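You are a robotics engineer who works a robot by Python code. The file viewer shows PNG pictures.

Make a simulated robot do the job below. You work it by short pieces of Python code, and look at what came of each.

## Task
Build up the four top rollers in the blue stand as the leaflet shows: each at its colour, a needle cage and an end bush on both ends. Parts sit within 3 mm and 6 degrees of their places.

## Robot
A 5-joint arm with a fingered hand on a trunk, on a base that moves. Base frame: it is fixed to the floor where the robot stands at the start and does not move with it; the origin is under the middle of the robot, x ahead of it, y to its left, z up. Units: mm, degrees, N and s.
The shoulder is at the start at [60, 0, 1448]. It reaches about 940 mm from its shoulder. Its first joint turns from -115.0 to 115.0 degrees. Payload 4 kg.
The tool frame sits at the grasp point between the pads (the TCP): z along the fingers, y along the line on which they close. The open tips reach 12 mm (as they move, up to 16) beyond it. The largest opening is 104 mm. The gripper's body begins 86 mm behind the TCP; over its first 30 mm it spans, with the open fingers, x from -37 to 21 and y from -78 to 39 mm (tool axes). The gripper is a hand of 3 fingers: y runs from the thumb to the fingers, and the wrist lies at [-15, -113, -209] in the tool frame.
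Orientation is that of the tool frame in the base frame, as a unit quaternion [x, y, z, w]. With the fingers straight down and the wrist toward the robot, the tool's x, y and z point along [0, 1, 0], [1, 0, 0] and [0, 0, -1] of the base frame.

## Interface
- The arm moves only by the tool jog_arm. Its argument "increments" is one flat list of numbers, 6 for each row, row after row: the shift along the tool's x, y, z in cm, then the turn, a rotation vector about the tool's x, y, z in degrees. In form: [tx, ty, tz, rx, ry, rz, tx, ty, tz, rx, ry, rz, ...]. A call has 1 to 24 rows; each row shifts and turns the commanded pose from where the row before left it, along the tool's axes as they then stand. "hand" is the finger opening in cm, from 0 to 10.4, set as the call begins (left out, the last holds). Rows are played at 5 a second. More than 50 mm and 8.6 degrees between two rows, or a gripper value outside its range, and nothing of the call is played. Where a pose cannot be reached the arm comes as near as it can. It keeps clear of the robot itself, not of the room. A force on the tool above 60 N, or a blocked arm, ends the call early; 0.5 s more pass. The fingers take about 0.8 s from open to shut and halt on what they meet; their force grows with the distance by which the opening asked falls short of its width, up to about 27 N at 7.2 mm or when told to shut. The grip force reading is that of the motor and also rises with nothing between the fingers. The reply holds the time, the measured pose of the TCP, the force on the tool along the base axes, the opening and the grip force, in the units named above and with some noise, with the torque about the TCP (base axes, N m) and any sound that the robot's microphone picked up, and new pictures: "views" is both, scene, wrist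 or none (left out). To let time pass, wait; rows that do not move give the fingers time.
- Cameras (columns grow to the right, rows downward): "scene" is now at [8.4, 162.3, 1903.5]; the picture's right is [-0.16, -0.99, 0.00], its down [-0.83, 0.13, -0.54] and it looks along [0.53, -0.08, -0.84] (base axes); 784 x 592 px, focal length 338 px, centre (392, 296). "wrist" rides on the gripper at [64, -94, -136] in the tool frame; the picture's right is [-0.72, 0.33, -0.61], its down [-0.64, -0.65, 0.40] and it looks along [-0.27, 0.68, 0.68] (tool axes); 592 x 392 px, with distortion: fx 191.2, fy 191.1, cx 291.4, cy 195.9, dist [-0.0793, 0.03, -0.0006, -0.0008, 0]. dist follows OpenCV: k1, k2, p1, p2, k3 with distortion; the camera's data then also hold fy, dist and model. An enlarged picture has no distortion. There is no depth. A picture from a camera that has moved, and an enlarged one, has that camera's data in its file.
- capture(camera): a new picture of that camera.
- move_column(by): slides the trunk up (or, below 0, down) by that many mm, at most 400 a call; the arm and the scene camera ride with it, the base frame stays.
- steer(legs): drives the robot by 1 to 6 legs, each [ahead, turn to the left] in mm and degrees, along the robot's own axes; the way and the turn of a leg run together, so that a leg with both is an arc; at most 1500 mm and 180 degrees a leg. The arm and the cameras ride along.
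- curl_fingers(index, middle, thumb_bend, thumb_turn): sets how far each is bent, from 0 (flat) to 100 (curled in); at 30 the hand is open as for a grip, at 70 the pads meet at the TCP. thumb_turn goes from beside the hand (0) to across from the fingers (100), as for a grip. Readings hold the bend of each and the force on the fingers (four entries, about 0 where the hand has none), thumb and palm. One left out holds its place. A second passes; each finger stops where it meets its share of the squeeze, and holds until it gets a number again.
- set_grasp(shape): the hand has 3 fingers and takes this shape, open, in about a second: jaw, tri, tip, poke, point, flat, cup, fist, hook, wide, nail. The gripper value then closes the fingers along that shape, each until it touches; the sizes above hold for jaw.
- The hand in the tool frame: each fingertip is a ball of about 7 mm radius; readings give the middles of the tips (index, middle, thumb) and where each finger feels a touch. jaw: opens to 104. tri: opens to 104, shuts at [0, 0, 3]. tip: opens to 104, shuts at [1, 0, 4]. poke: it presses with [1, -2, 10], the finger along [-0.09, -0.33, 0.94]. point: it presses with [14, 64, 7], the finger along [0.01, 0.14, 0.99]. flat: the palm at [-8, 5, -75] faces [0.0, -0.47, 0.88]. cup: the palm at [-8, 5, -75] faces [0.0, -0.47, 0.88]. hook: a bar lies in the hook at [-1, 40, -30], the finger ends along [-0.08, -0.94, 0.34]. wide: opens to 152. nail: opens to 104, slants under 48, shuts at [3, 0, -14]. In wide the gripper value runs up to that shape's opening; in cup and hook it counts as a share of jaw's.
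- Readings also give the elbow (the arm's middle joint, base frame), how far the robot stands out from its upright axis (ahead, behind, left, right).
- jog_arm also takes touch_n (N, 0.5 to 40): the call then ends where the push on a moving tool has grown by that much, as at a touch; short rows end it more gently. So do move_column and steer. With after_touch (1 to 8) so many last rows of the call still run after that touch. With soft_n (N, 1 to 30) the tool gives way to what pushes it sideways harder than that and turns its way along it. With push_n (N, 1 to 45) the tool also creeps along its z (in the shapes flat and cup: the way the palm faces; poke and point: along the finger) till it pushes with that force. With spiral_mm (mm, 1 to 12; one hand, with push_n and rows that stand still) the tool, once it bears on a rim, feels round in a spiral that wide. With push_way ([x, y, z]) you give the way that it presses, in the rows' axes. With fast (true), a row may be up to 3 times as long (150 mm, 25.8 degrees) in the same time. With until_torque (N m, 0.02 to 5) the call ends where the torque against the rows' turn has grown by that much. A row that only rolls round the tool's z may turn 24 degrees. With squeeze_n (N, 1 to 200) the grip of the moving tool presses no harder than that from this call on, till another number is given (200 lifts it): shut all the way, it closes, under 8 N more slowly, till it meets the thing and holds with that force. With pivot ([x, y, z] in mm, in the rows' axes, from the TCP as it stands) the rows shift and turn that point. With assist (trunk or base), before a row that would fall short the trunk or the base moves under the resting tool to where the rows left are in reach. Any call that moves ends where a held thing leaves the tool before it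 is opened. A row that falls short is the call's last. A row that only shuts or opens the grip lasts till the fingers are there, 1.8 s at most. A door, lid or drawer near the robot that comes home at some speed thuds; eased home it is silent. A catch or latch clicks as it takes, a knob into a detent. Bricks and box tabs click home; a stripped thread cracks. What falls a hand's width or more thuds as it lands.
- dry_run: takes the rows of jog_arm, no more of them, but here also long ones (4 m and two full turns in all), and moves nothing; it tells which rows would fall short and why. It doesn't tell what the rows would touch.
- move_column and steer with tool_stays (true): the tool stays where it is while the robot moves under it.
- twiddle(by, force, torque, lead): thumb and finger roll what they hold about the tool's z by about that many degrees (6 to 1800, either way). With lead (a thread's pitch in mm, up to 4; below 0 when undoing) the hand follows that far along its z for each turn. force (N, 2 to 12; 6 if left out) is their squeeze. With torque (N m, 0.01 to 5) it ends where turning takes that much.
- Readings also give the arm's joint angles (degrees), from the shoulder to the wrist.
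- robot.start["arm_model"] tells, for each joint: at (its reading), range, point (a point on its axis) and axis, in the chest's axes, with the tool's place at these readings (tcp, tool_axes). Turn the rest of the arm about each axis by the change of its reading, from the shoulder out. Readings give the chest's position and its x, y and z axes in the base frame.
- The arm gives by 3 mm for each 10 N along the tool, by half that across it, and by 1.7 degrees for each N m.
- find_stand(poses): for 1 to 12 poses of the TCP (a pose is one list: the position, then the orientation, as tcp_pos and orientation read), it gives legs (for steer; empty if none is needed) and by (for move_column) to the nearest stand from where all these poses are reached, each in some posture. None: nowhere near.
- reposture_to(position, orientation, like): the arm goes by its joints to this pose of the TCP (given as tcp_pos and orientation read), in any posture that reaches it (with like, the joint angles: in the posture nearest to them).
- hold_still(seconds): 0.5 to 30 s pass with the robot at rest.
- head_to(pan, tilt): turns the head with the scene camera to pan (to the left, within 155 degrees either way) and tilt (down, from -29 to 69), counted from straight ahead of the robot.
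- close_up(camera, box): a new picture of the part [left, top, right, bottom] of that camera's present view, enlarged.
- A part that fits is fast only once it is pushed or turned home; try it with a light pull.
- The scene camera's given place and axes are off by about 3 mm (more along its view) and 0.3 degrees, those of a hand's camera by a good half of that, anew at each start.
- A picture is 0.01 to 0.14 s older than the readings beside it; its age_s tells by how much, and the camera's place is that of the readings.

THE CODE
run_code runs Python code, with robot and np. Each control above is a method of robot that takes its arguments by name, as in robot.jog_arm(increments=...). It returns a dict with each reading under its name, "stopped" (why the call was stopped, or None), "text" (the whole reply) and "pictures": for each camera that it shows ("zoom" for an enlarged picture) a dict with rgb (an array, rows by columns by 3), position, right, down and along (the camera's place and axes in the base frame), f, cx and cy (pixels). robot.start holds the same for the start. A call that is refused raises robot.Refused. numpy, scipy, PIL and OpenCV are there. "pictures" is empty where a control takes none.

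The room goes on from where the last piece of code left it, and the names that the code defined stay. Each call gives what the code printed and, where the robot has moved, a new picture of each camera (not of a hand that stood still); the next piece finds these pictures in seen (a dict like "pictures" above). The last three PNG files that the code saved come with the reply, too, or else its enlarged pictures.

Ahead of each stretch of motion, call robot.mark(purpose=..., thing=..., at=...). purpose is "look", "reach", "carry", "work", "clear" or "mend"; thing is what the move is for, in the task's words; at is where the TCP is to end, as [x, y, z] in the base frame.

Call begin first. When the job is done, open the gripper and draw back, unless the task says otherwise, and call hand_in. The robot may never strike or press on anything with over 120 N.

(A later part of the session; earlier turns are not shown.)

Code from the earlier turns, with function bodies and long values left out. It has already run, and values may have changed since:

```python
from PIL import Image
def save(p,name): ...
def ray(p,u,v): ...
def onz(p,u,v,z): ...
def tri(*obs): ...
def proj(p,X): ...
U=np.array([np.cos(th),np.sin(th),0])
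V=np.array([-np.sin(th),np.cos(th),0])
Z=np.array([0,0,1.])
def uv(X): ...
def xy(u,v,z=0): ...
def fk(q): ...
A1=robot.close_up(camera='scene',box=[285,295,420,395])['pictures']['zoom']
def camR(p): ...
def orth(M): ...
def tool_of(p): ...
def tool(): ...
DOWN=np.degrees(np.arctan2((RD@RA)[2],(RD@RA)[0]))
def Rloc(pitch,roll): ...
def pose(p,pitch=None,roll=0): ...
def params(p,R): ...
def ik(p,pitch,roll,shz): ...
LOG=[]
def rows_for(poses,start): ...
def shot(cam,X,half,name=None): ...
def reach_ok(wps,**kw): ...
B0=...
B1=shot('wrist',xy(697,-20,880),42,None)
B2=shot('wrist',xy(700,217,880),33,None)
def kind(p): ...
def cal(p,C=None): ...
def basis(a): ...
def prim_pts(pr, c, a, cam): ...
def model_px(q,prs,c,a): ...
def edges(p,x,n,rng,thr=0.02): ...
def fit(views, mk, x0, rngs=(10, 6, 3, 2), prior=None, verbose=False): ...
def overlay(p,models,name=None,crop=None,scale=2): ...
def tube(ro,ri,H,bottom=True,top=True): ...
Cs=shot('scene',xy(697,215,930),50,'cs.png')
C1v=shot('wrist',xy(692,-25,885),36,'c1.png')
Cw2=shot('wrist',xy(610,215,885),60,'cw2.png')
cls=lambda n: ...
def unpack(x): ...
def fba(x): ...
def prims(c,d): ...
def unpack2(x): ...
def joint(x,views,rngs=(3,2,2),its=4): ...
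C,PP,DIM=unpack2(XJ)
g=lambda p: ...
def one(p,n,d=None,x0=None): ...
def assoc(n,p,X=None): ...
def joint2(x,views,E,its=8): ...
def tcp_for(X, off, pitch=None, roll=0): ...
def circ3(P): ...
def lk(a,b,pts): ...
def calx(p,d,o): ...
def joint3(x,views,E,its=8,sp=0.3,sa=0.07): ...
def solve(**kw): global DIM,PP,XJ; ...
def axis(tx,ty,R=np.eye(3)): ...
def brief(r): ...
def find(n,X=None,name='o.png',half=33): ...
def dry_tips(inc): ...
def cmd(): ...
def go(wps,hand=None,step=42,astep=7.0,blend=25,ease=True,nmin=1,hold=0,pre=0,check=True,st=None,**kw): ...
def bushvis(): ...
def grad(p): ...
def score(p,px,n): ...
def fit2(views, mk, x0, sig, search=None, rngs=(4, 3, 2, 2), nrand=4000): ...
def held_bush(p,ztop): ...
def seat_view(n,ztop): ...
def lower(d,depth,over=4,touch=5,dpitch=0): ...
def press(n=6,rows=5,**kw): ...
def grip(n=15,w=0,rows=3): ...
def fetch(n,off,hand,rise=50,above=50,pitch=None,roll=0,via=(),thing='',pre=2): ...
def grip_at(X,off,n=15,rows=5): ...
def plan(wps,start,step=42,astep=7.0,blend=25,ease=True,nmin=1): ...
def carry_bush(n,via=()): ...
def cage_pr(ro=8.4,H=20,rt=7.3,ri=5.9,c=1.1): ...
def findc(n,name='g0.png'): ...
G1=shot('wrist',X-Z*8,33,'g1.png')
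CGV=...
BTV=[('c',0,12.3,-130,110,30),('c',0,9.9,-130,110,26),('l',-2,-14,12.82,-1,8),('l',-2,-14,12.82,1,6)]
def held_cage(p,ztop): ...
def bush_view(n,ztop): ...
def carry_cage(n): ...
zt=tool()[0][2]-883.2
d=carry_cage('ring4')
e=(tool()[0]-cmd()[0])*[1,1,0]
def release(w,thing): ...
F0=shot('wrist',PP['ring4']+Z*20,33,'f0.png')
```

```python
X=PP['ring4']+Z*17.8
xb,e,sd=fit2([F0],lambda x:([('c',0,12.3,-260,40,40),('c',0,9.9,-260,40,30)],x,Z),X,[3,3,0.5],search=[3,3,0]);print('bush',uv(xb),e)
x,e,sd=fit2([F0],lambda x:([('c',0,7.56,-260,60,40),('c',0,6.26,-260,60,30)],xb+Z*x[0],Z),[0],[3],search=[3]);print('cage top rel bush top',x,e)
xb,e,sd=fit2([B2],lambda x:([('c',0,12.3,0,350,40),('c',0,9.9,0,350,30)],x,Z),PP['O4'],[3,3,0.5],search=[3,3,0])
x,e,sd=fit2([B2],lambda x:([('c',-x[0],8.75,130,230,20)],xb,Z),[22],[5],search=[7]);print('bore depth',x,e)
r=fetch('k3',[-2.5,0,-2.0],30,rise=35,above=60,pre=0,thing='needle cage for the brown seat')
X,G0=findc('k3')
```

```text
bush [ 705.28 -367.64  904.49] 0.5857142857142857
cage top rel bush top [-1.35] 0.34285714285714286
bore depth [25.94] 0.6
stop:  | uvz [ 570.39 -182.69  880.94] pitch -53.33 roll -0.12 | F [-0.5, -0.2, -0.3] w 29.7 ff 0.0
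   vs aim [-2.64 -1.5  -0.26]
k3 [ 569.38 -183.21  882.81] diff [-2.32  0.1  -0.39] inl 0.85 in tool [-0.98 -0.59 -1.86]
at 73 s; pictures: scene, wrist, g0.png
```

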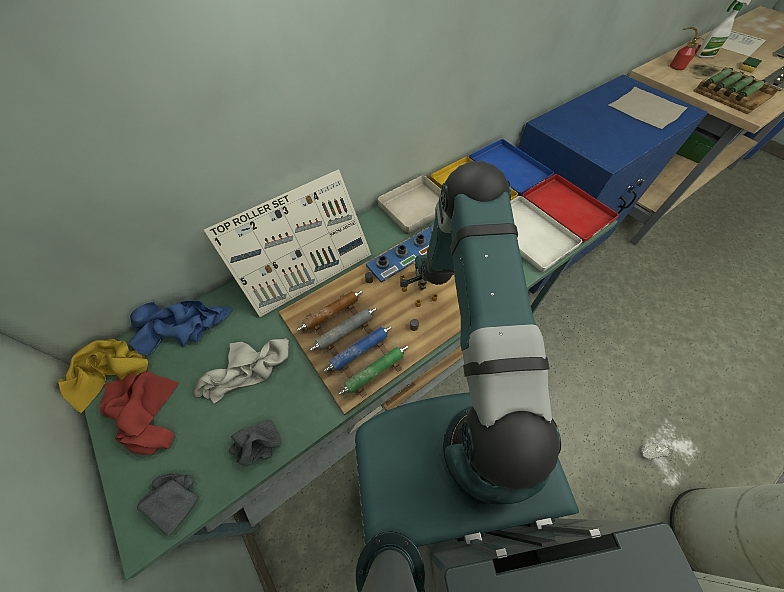

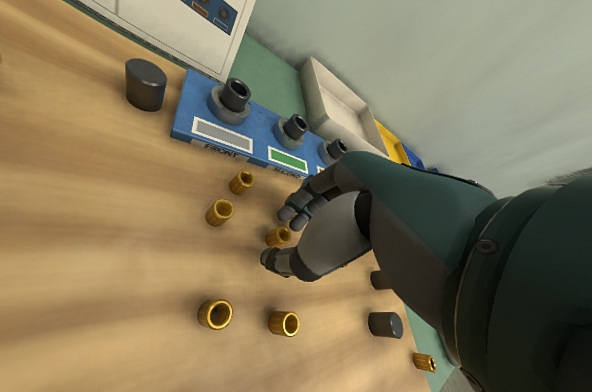

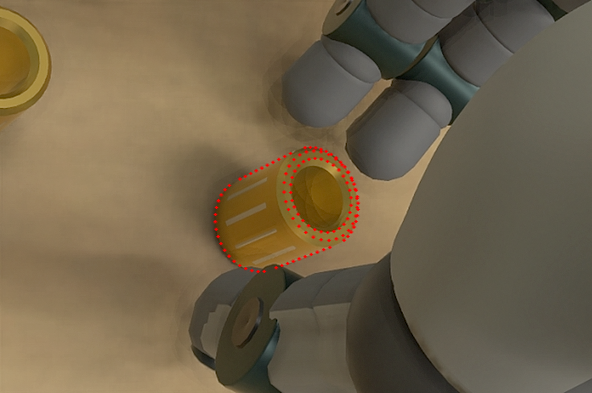

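```python
xb,e,sd=fit2([B2],lambda x:([('c',0,12.3,0,350,40),('c',0,9.9,0,350,30)],x,Z),PP['O4'],[3,3,0.5],search=[3,3,0])
i1=overlay(B2,[([('c',0,12.3,0,350,40),('c',0,9.9,0,350,30),('c',-1.15,8.75,0,350,30),('c',-22.3,8.75,130,230,12),('c',-26,8.75,130,230,12)],xb,Z)],crop=300,scale=5)
xb2,e,sd=fit2([F0],lambda x:([('c',0,12.3,-260,40,40),('c',0,9.9,-260,40,30)],x,Z),PP['ring4']+Z*17.8,[3,3,0.5],search=[3,3,0])
i2=overlay(F0,[([('c',0,12.3,0,350,40),('c',0,9.9,0,350,30),('c',-1.35,7.56,0,350,30),('c',-1.35,6.26,0,350,30)],xb2,Z)],crop=300,scale=4)
Image.fromarray(np.hstack([i1,i2])).save('o.png')
```

```text
at 73 s; pictures: o.png
```

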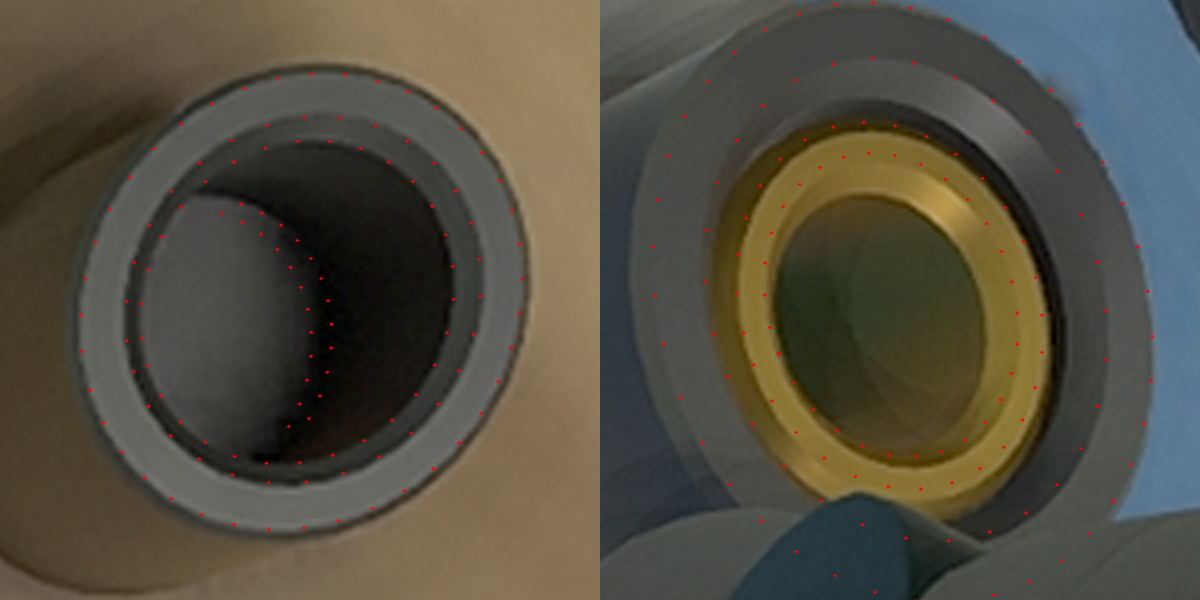

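```python
r=grip(8,rows=4);zt=tool()[0][2]-883.0
if min(r['finger forces'][0]+r['finger forces'][1],r['finger forces'][4])>2.5:
    d=carry_cage('ring3')
```

```text
stop:  | uvz [ 571.3  -182.69  881.76] pitch -53.23 roll -0.07 | F [-0.2, 0.1, -0.1] w 8.1 ff 5.5
   > mean force: [-0.16, 0.11, 0.09]
   > touch: [[3.1, 6.9, 3.6], [-7.6, 5.2, 3.7], [0.6, -9.0, 2.9]]
   tips [[6.3, 11.1, 5.0], [-10.9, 9.5, 3.4], [-0.8, -13.9, 2.5]] [3.8, 2.0, 0.0, 0.0, 5.6, 0.0]
stop:  | uvz [ 705.5  -285.15  957.81] pitch -53.19 roll -0.26 | F [0.0, -0.3, -0.7] w 8.7 ff 5.3
   > touch: [[2.7, 7.5, 4.1], [-7.0, 5.0, 4.7], [-1.3, -8.8, 3.1]]
   vs aim [-1.45  0.55  0.91]
ring3 bush [ 704.   -287.67  904.62] inl 0.79 [-1.15 -0.16  0.48]
cage top in tool [-1.78 -0.99 -1.25] tilt uv [ 1.62 -0.15] inl 0.84 [0.38 0.21 0.5  0.26 0.57]
to go [  0.9   -1.63 -33.45]
at 77 s; pictures: scene, wrist, o.png
```

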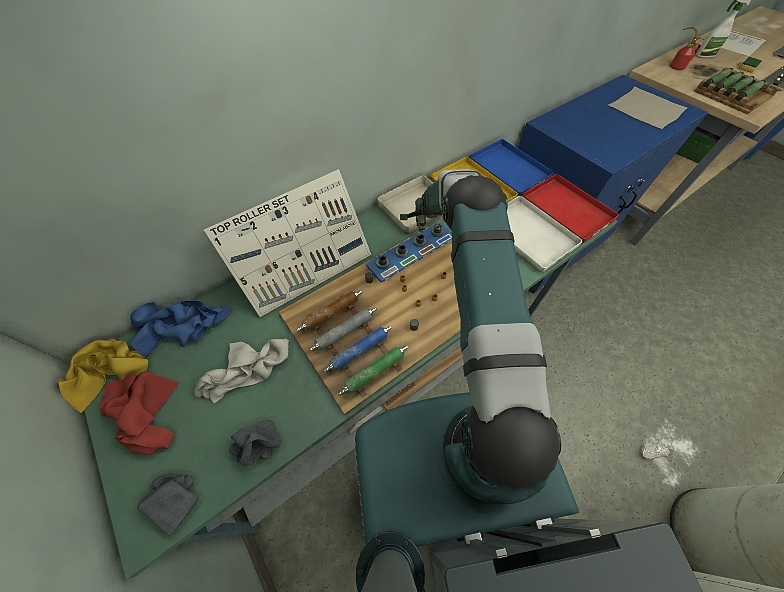

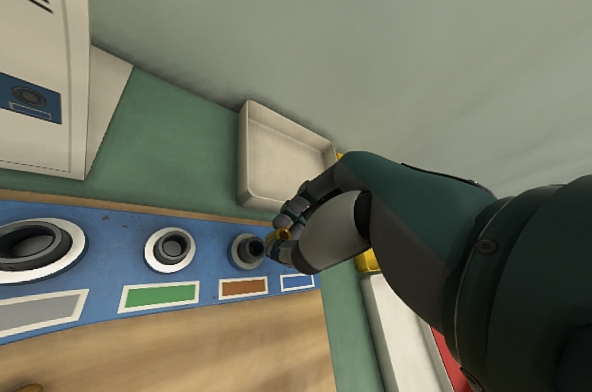

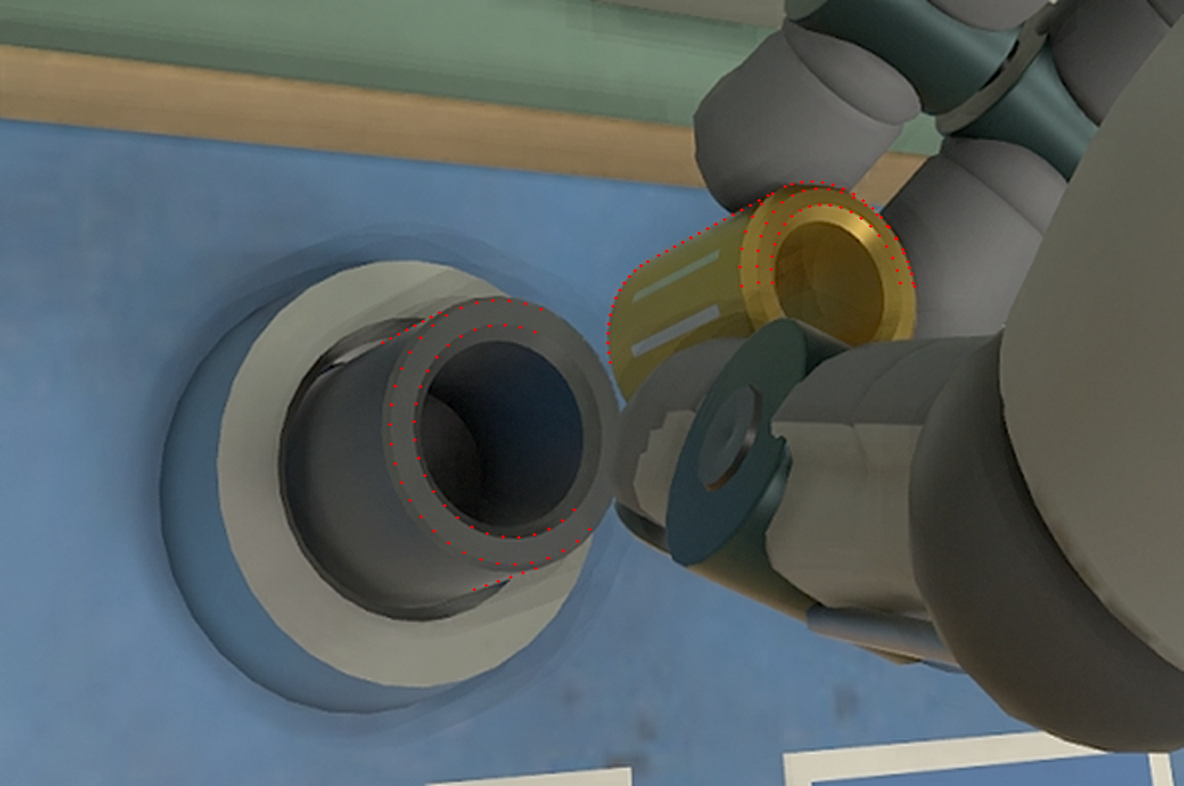

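```python
sunk=lower(d+0.7*xy(1.15,0.16,0),8.5,over=0,touch=5)
F0=shot('wrist',PP['ring3']+Z*20,33,'f0.png')
if sunk>6.5 and abs(LOG[-1]['force'][2])<3:
    r=release(26,'needle cage');F0=shot('wrist',PP['ring3']+Z*20,33,'f1.png')
```

```text
stop:  | uvz [ 708.88 -286.04  917.17] pitch -53.18 roll -0.20 | F [0.4, -0.5, -0.3] w 8.7 ff 5.8
   > touch: [[3.1, 6.4, 4.5], [-7.6, 4.8, 4.7], [-0.8, -9.3, 2.8]]
   vs aim [1.68 0.63 1.31]
sunk 7.2 of 8.5
stop:  | uvz [ 708.99 -285.84  917.31] pitch -53.15 roll -0.19 | F [-0.3, -0.1, 0.0] w 25.5 ff 0.0
   > mean force: [0.12, -0.04, -0.07]
at 81 s; pictures: scene, wrist, f0.png, f1.png
```

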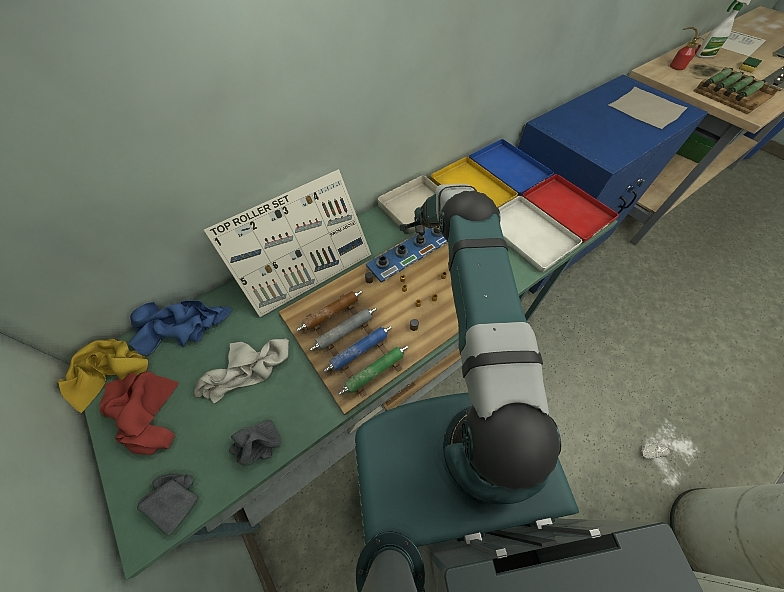

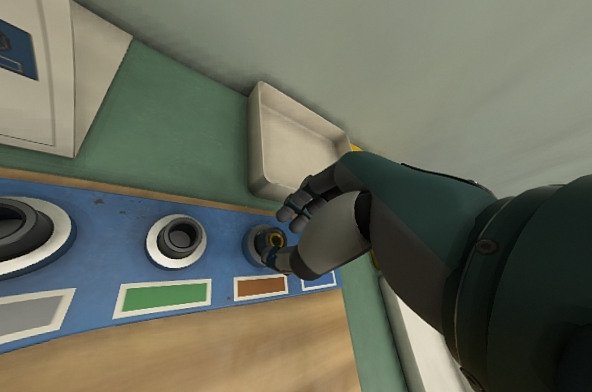

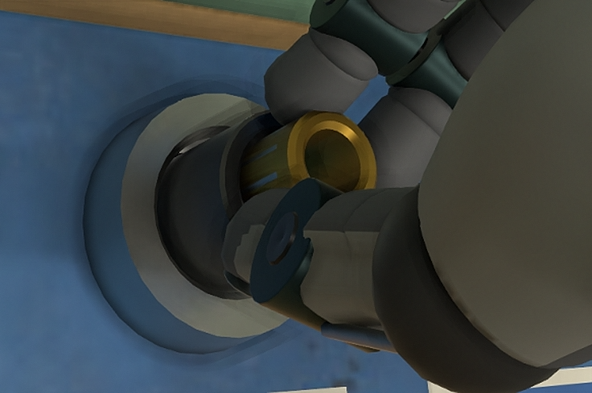

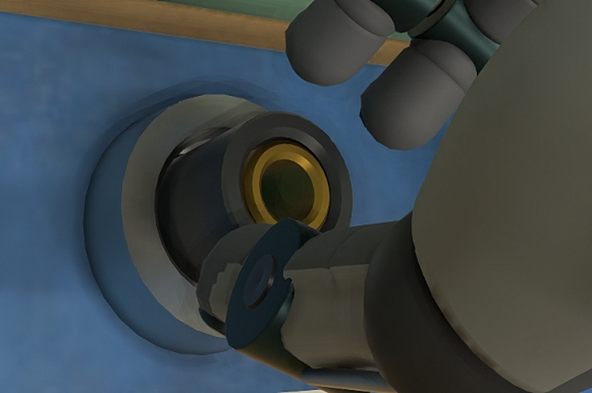

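```python
r=fetch('k2',[-2.5,0.5,-2.0],26,rise=35,above=60,pre=0,thing='needle cage for the green seat')
X,G0=findc('k2')
```

```text
stop:  | uvz [ 585.14 -125.15  884.14] pitch -52.68 roll -0.02 | F [-0.5, -1.4, 4.5] w 25.5 ff 0.0
   > touch: [-, [-8.7, 35.5, 1.0], -]
   vs aim [-1.71 -0.38  2.94]
k2 [ 585.9  -128.13  883.33] diff [-0.3  -0.9   0.13] inl 0.78 in tool [-2.34  1.99  0.82]
at 83 s; pictures: scene, wrist, g0.png
```

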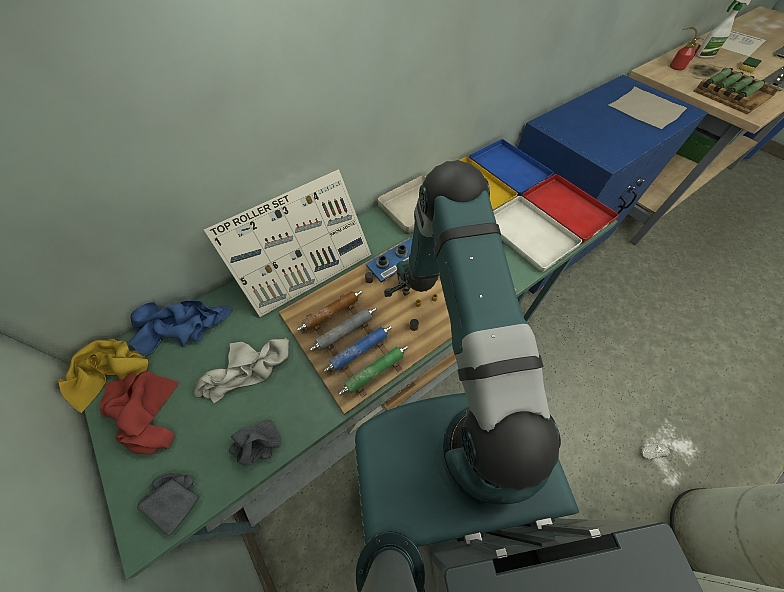

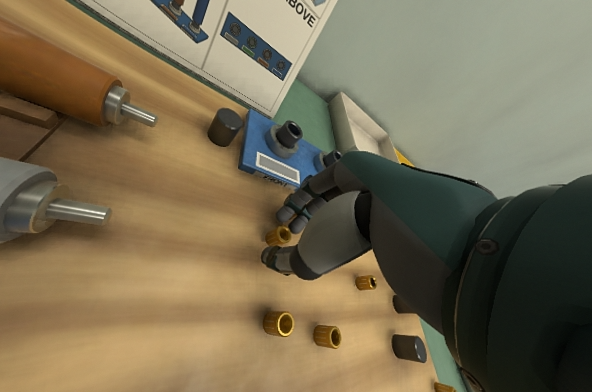

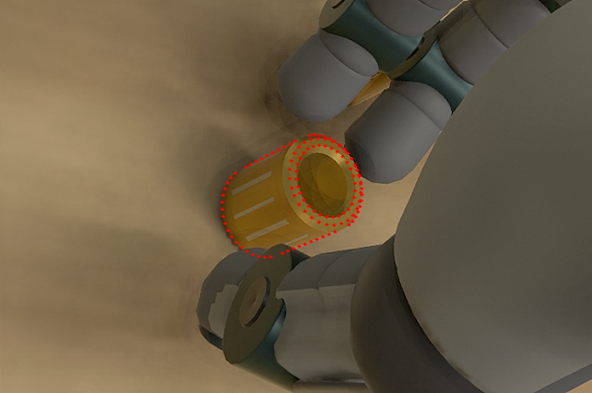

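```python
robot.mark(purpose='mend',thing='needle cage for the green seat',at=list(tool()[0]))
st=cmd();T=st[0]+Z*4.0
r=robot.jog_arm(increments=rows_for([(T,pose(T))],st));LOG.append(r);brief(r)
st=cmd();T=st[0]-Z*3.0-st[1][:,1]*0.5
r=robot.jog_arm(increments=[0.]*12+rows_for([(T,pose(T))],st),hand=1.7);LOG.append(r);brief(r)
X,G0=findc('k2')
```

```text
stop:  | uvz [ 586.56 -124.92  884.99] pitch -53.01 roll 0.13 | F [0.1, -0.3, 0.7] w 26.1 ff 0.1
stop:  | uvz [ 585.1  -123.75  882.86] pitch -53.07 roll 0.09 | F [-0.1, 0.0, -0.4] w 17.7 ff 0.0
k2 [ 584.96 -127.13  883.25] diff [-1.24  0.11  0.05] inl 0.75 in tool [-3.1   1.36 -0.39]
at 86 s; pictures: scene, wrist, g0.png
```

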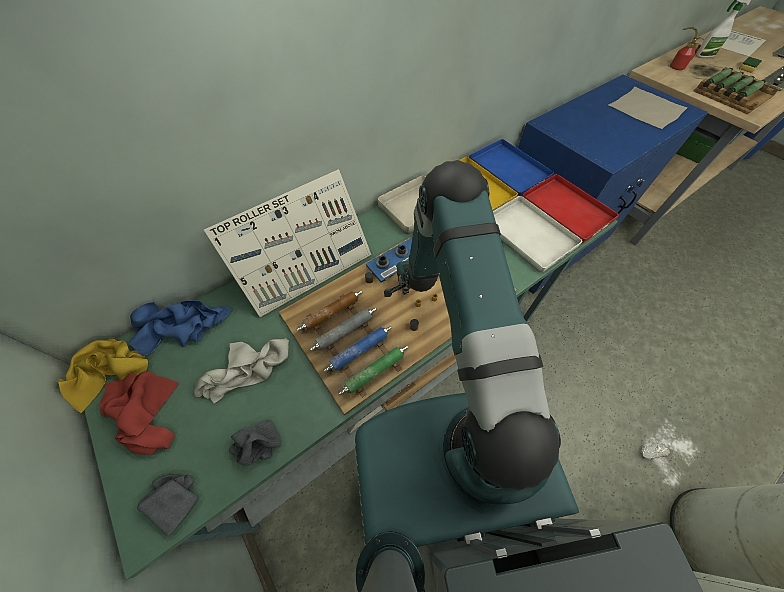

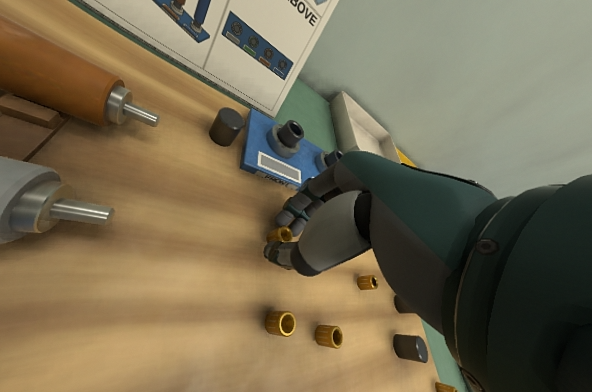

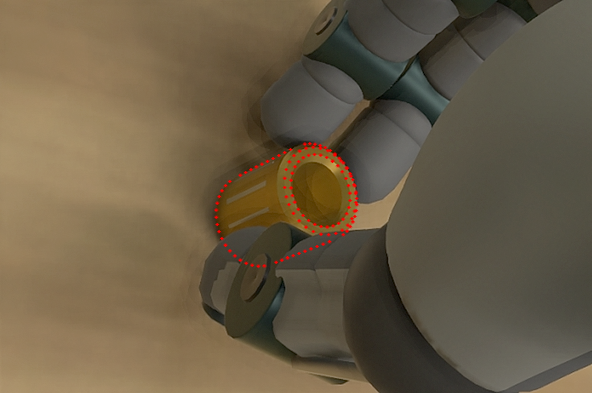

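```python
robot.mark(purpose='reach',thing='needle cage for the green seat',at=list(tool()[0]))
r=grip(8,rows=4);zt=tool()[0][2]-883.2
if min(r['finger forces'][0]+r['finger forces'][1],r['finger forces'][4])>2.5:
    d=carry_cage('ring2')
    Xk,_=findc('k1','g0.png')
```

```text
stop:  | uvz [ 584.93 -123.74  882.72] pitch -53.09 roll 0.08 | F [-0.2, -0.5, 0.3] w 9.9 ff 7.7
   > mean force: [-0.13, 0.16, 0.1]
   > touch: [[1.7, 7.2, 4.2], [-8.2, 8.1, 3.2], [-1.1, -7.4, 3.3]]
   tips [[6.3, 11.4, 2.8], [-10.4, 12.1, 3.0], [0.1, -11.8, 2.4]] [4.1, 3.2, 0.1, 0.0, 6.5, 0.0]
stop:  | uvz [ 705.12 -205.49  958.67] pitch -53.34 roll -0.28 | F [-0.8, 0.9, 0.4] w 11.8 ff 7.6
   > touch: [[1.9, 6.9, 2.8], [-7.8, 9.0, 2.7], [-2.6, -5.4, 2.0]]
   vs aim [-1.71  0.1   1.  ]
ring2 bush [ 705.   -207.17  904.62] inl 0.67 [-0.23  0.4   0.48]
cage top in tool [-4.73  1.41 -0.85] tilt uv [ 2.16 -1.99] inl 0.83 [0.4  0.18 0.5  0.26 0.6 ]
to go [  1.6    2.44 -33.93]
k1 [ 621.7  -146.24  883.1 ] diff [ 1.81  0.21 -0.1 ] inl 0.92 in tool [  14.08 -100.94   76.13]
at 89 s; pictures: scene, wrist, o.png, g0.png
```

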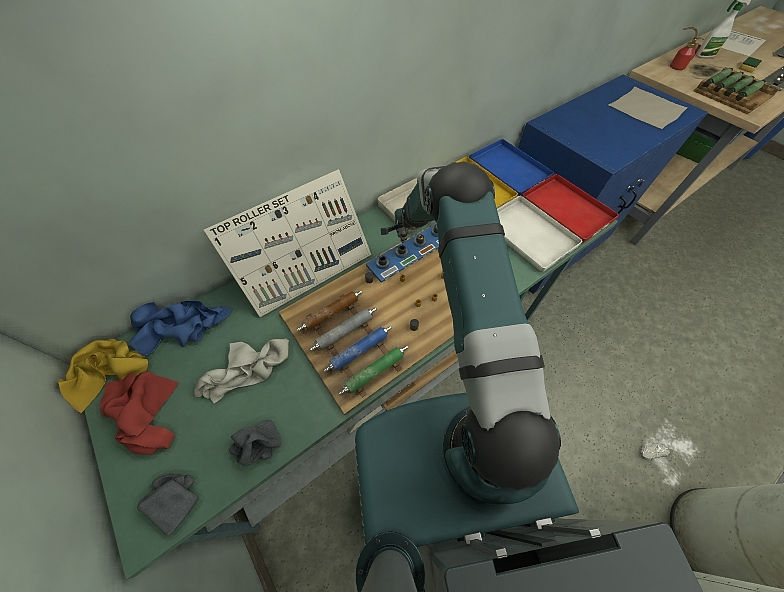

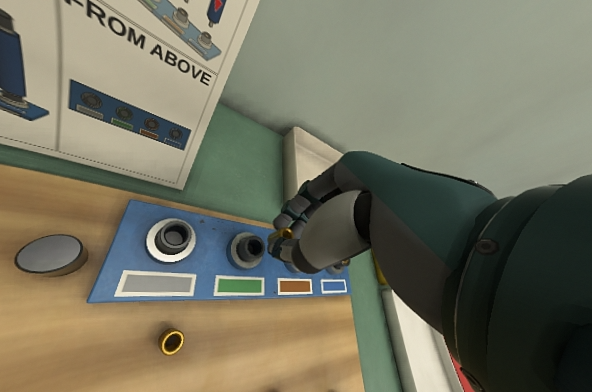

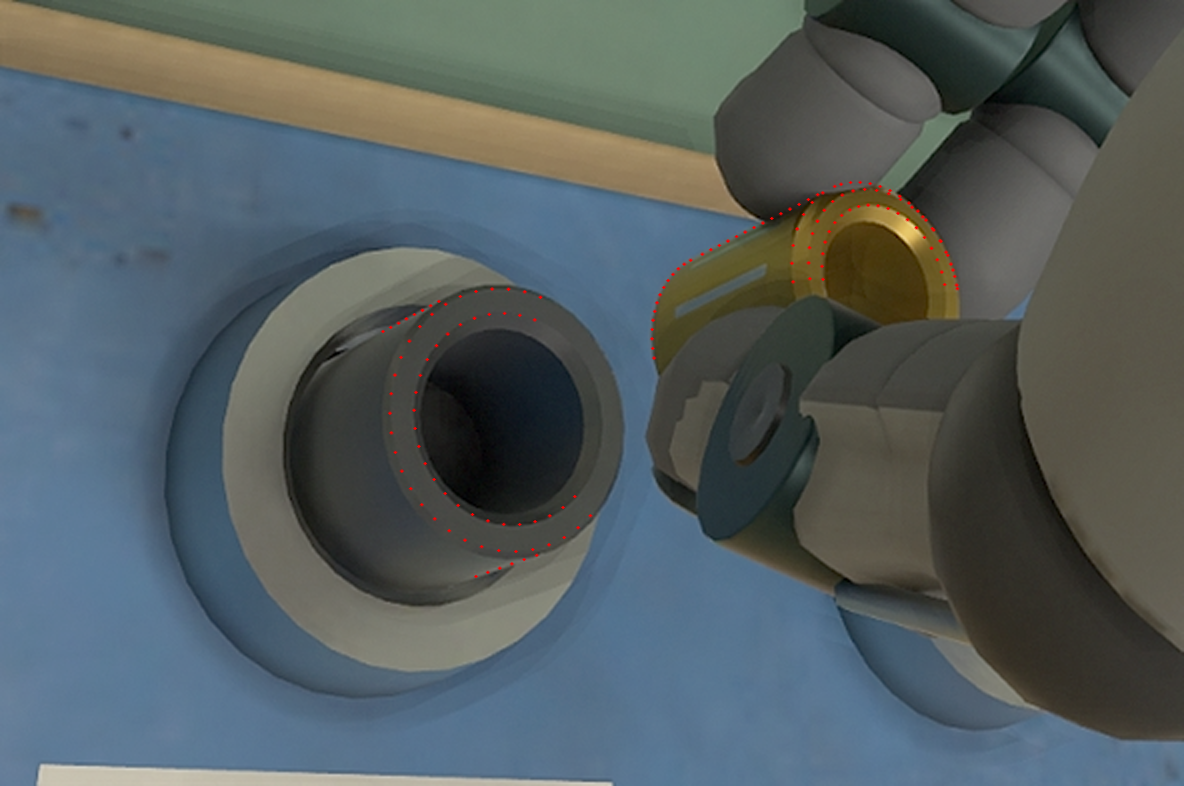

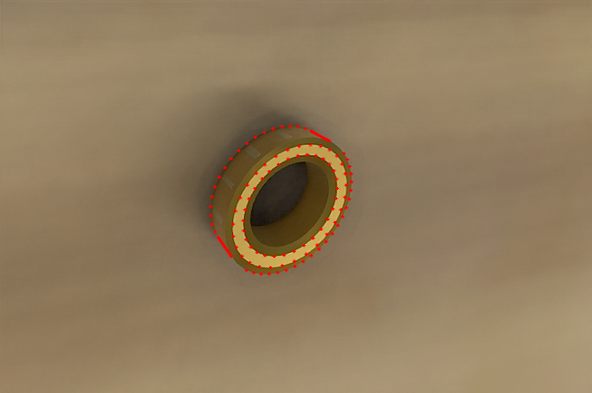

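```python
PP['k1']=Xk.copy();PP['k1'][2]=883.2
sunk=lower(d+0.7*xy(0.23,-0.4,0),9.3,over=0,touch=5)
F0=shot('wrist',PP['ring2']+Z*20,33,'f0.png')
if sunk>6.5 and abs(LOG[-1]['force'][2])<3:
    r=release(30,'needle cage');F0=shot('wrist',PP['ring2']+Z*20,33,'f1.png')
```

```text
stop:  | uvz [ 706.76 -201.69  918.25] pitch -53.19 roll 0.04 | F [0.1, -0.4, 0.8] w 10.2 ff 7.6
   > touch: [[2.0, 7.3, 3.0], [-7.9, 9.5, 3.5], [-2.1, -7.0, 2.7]]
   vs aim [-0.13  1.65  2.81]
sunk 6.5 of 9.3
at 92 s; pictures: scene, wrist, f0.png
```

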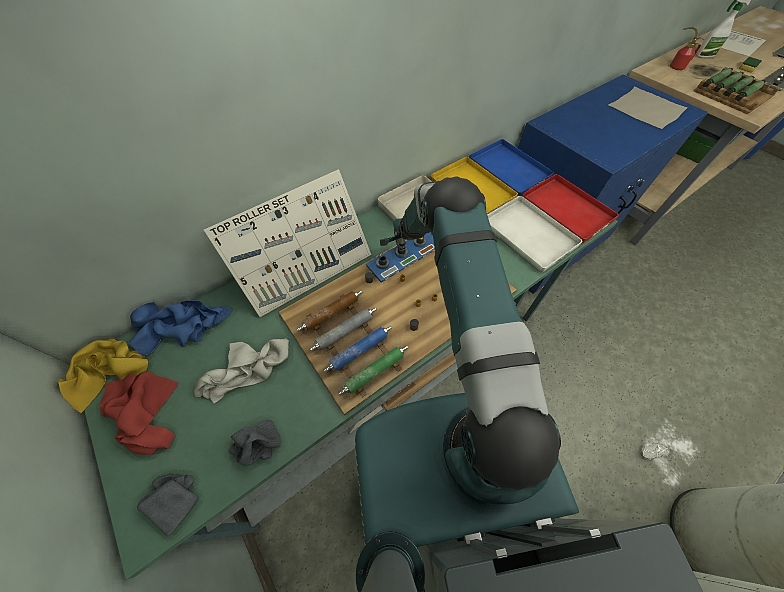

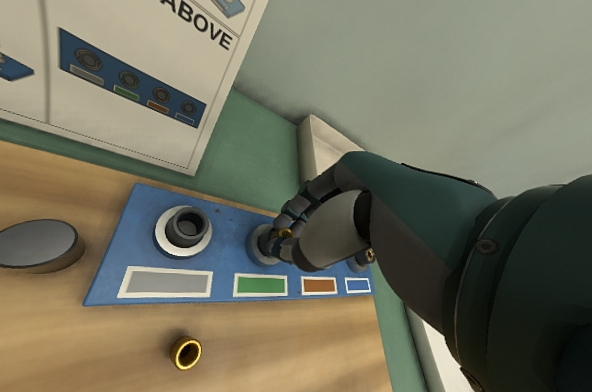

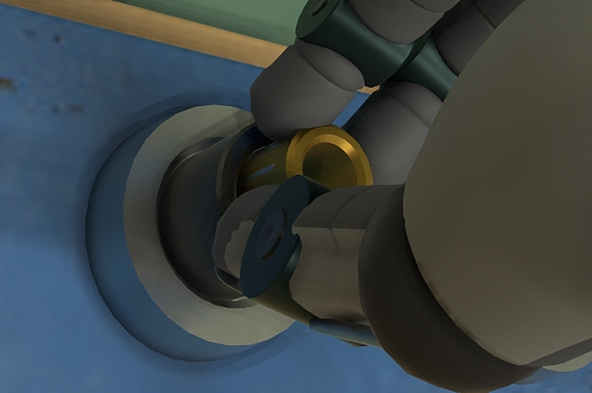

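```python
r=release(30,'needle cage');F0=shot('wrist',PP['ring2']+Z*20,33,'f1.png')
X=PP['ring2']+Z*16.3
x,e,sd=fit2([F0],lambda x:([('c',0,7.4,-260,60,40),('c',0,6.26,-260,60,30)],x,Z),X,[3,3,1],search=[3,3,0]);print('cage top',uv(x),uv(x-X),e)
if e>0.5 and np.linalg.norm(x-X)<3.5:
    r=fetch('k1',[-2.0,0,-2.0],30,rise=35,above=55,pre=0,thing='needle cage for the grey seat')
    X,G0=findc('k1')
```

```text
stop:  | uvz [ 706.62 -201.74  918.27] pitch -53.19 roll 0.03 | F [0.5, 0.1, 0.2] w 30.9 ff 0.1
   > mean force: [0.2, -0.21, -0.05]
cage top [ 705.97 -207.39  904.16] [0.74 0.18 1.52] 0.4857142857142857
at 93 s; pictures: scene, wrist, f1.png
```

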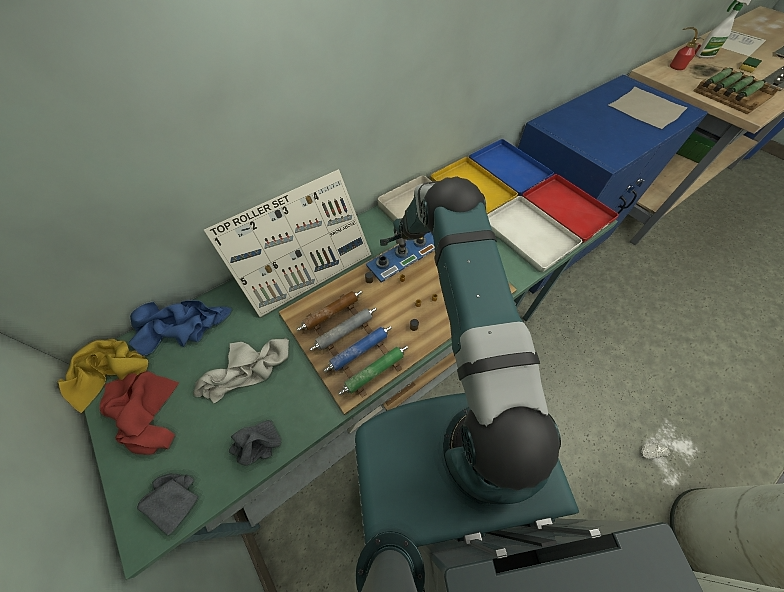

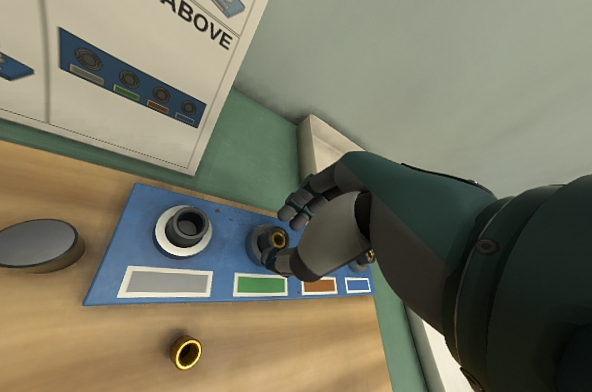

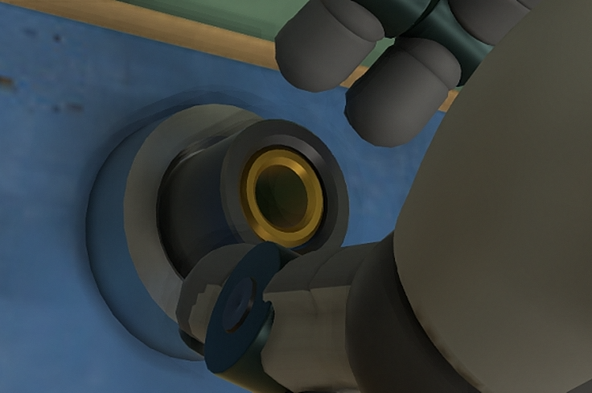

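```python
r=fetch('k1',[-2.0,0,-2.0],30,rise=35,above=55,pre=0,thing='needle cage for the grey seat')
X,G0=findc('k1')
tp,tR=tool();o=tR.T@(X-tp)
if np.hypot(o[0]+2,o[1])<2.8 and o[2]<0.3:
    r=grip(8,rows=4);zt=tool()[0][2]-X[2]
    if min(r['finger forces'][0]+r['finger forces'][1],r['finger forces'][4])>2.5:
        d=carry_cage('ring1')
```

```text
stop:  | uvz [ 623.   -143.67  880.31] pitch -53.32 roll 0.34 | F [0.1, -0.1, 0.0] w 30.9 ff 0.1
   vs aim [ 0.42  0.78 -0.89]
k1 [ 622.41 -145.92  883.21] diff [0.71 0.32 0.01] inl 0.78 in tool [-2.27  0.46 -2.91]
stop:  | uvz [ 623.19 -143.8   880.53] pitch -53.31 roll 0.34 | F [0.5, -0.2, 0.0] w 12.7 ff 5.4
   > mean force: [0.15, 0.22, -0.01]
   > touch: [[2.9, 8.4, 3.1], [-6.6, 8.2, 2.9], [-1.9, -5.7, 3.7]]
   tips [[6.1, 12.5, 2.8], [-10.7, 13.3, 3.5], [0.2, -12.0, 2.5]] [2.6, 1.9, 0.1, 0.0, 4.2, 0.0]
stop:  | uvz [ 706.5  -124.11  955.17] pitch -52.84 roll -0.01 | F [0.2, 0.6, -0.4] w 12.8 ff 6.2
   > touch: [[3.1, 8.1, 3.1], [-7.1, 9.2, 4.0], [-2.0, -5.5, 3.1]]
   vs aim [-0.15  1.43 -0.28]
ring1 bush [ 705.18 -126.66  904.81] inl 0.54 [-0.08  1.02  0.67]
cage top in tool [-3.44  1.65 -2.86] tilt uv [ 0.5  -2.99] inl 0.84 [0.43 0.14 0.49 0.28 0.6 ]
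to go [ -1.41   0.16 -32.26]
at 99 s; pictures: scene, wrist, g0.png, o.png
```

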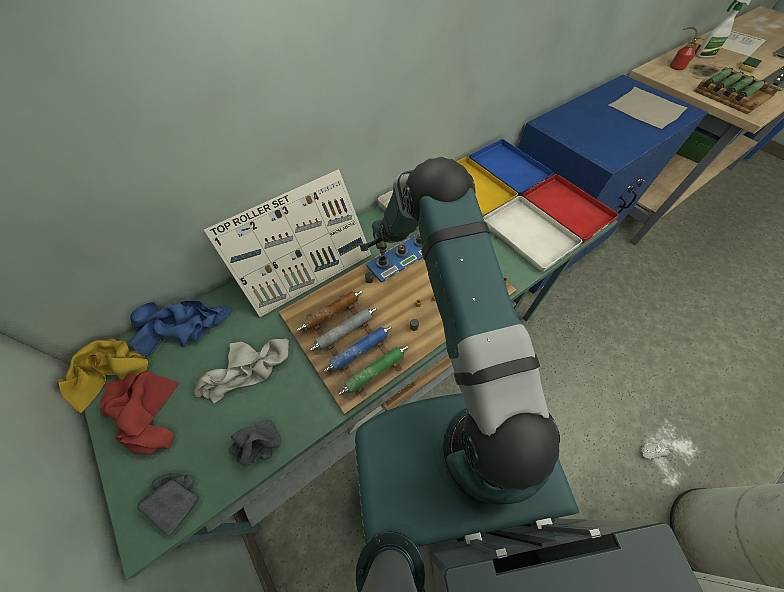

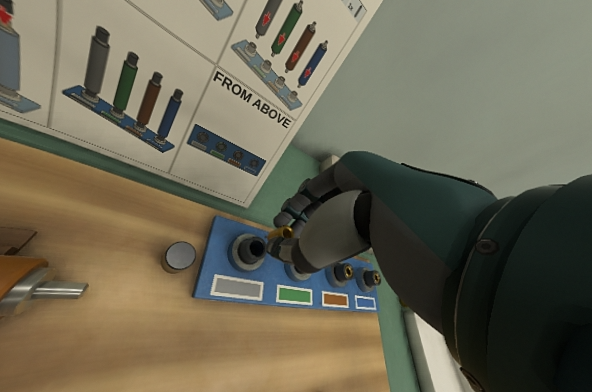

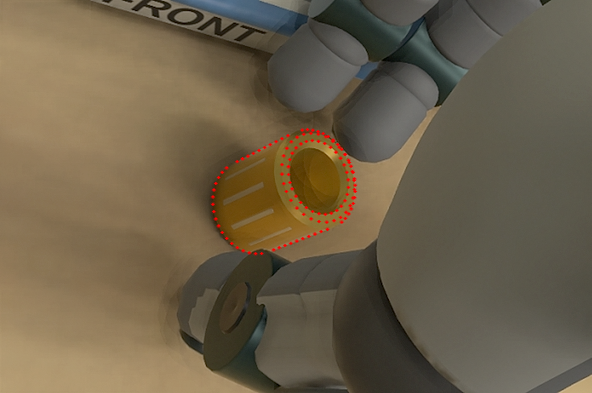

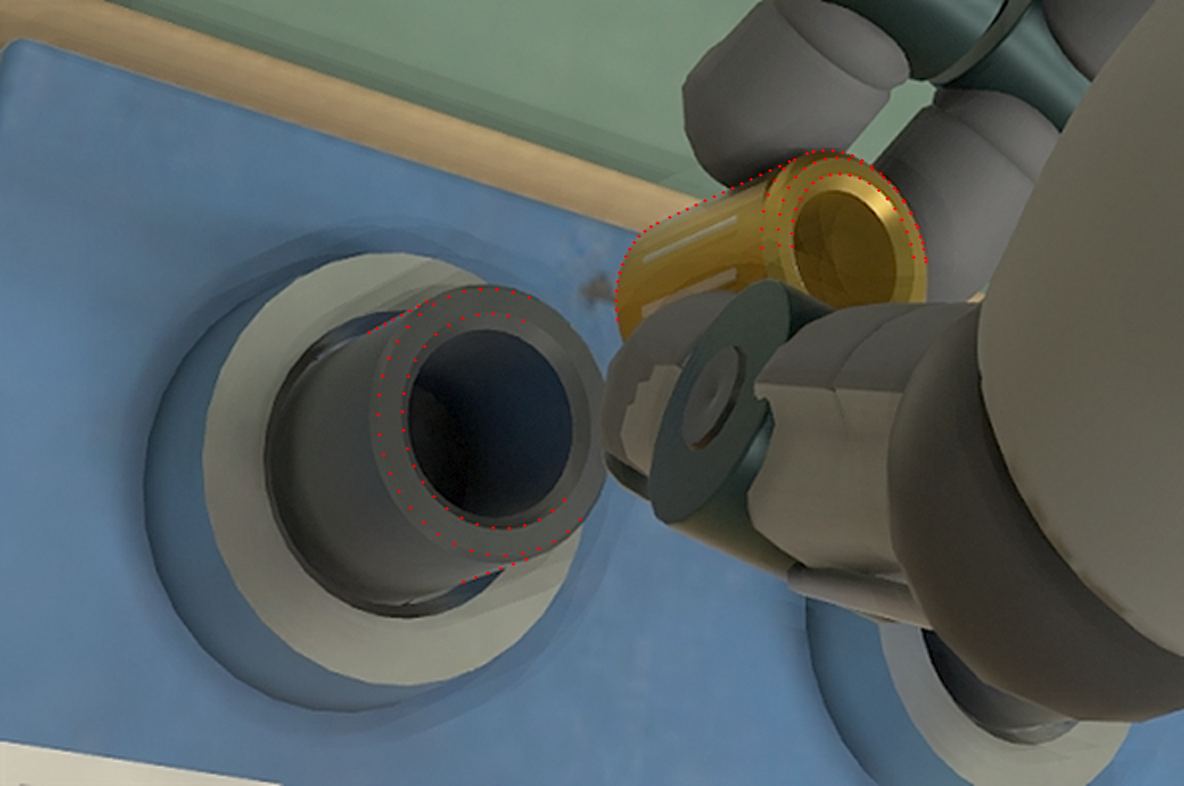

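```python
sunk=lower(d+0.7*xy(0.08,-1.0,0),8.0,over=0,touch=5)
F0=shot('wrist',PP['ring1']+Z*20,33)
if sunk>5.5 and abs(LOG[-1]['force'][2])<3:
    r=release(30,'needle cage');F0=shot('wrist',PP['ring1']+Z*20,33,'f1.png')
RS1=shot('scene',xy(610,112,885),50,'rs1.png');RS2=shot('scene',xy(455,112,885),50,'rs2.png')
RW1=shot('wrist',xy(650,20,885),60)
```

```text
stop:  | uvz [ 704.9  -124.08  914.4 ] pitch -52.78 roll -0.07 | F [0.1, 0.8, 1.4] w 11.9 ff 8.0
   > touch: [[2.1, 10.0, 5.7], [-6.3, 8.8, 2.7], [-1.9, -5.8, 3.1]]
   vs aim [-0.24  0.57 -0.51]
sunk 8.5 of 8.0
stop:  | uvz [ 706.85 -123.09  914.93] pitch -52.83 roll 0.08 | F [-0.1, -0.2, -0.1] w 31.2 ff 0.1
   > mean force: [0.36, -0.08, 0.99]
at 102 s; pictures: scene, wrist, f1.png, rs1.png, rs2.png
```

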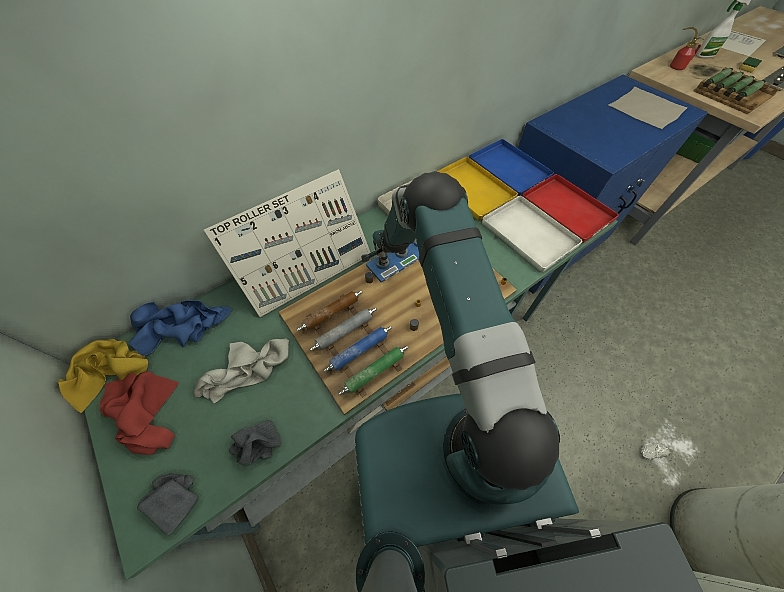

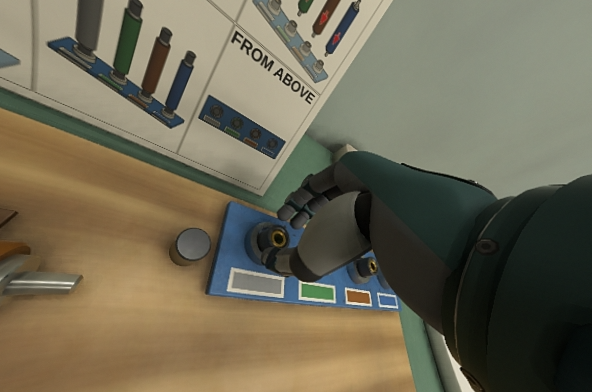

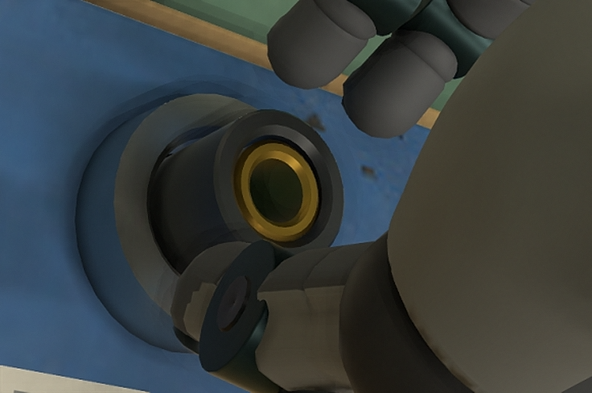

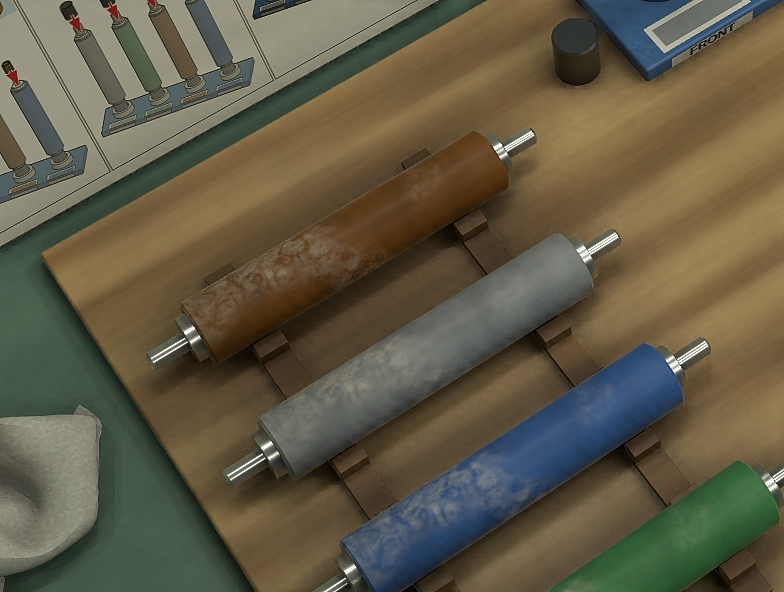

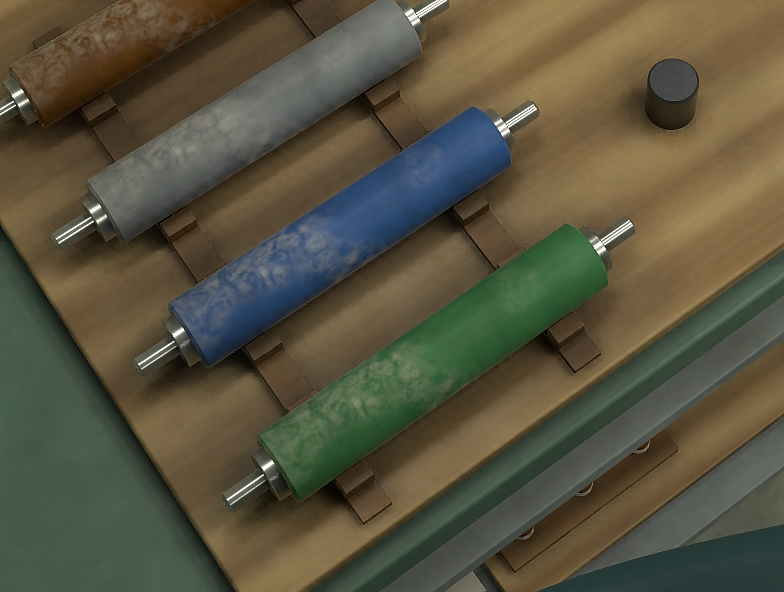

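```python
def roller_pr(rb,Lb,rp,Lt,ends=(1,-1),body=(-1,1)):
    prs=[('l',body[0]*(Lb-3),body[1]*(Lb-3),rb,sd_,30) for sd_ in (1,-1)]
    for s in ends:
        prs+=[('l',s*(Lb+11),s*(Lt-2),rp,sd_,8) for sd_ in (1,-1)]
        prs+=[('c',s*(Lb-0.4),rb,-70,70,14),('c',s*(Lt-0.5),rp-0.3,-60,60,7)]
    return prs
def hax(az,el=0): return np.cos(np.radians(el))*(V*np.cos(np.radians(az))-U*np.sin(np.radians(az)))+Z*np.sin(np.radians(el))
print(*[uv(X) for X,e in [tri((cal(RS1),149,361),(cal(Cw2),382,62))]],uv(onz(cal(RS1),535,134,886)))
x,e,sd=fit2([RS1,A1,Cs,Cw2,B0,B1,C1v],lambda x:(roller_pr(*x[4:]),xy(*x[:3]),hax(x[3])),[650,110,886,0,17.5,85,5,112],[3,3,3,1,1,2,0.5,2],search=[3,3,3,0.5,0.7,1.5,0,1.5]);print(x,e,sd)
RD_=x[4:].copy();zr=x[2]
ims=[overlay(p,[(roller_pr(*x[4:]),xy(*x[:3]),hax(x[3]))],scale=1) for p in (Cw2,B1,RW1,B0)]
Image.fromarray(np.vstack([np.hstack([i[:392] for i in ims[:2]]),np.hstack([i[:392] for i in ims[2:]])])).save('o.png')
RL={}
for n,u0,vs in [('brown',650,[RS1,A1]),('grey',572,[RS1,RS2,A1]),('blue',494,[RS2,A1]),('green',416,[RS2])]:
    x,e,sd=fit2(vs,lambda x:(roller_pr(*RD_),xy(x[0],x[1],zr),hax(x[2])),[u0,110,0],[3,3,1],search=[4,4,1]);RL[n]=x;print(n,x,e)
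overlay(RS2,[(roller_pr(*RD_),xy(x[0],x[1],zr),hax(x[2])) for x in RL.values()],'o2.png',scale=1);
```

```text
[647.95 221.54 889.28] [647.92  -6.95 886.  ]
[648.26 107.43 886.38  -0.09  17.85  86.88   4.93 113.4 ] 0.44029850746268656 [0.08 0.1  0.19 0.03 0.05 0.1  0.06 0.12]
brown [648.27 107.37  -0.06] 0.8470149253731343
grey [570.71 107.4   -0.04] 0.9079601990049752
blue [492.99 107.5   -0.05] 0.9067164179104478
green [415.31 107.72  -0.09] 0.9402985074626866
at 102 s; pictures: o.png, o2.png
```

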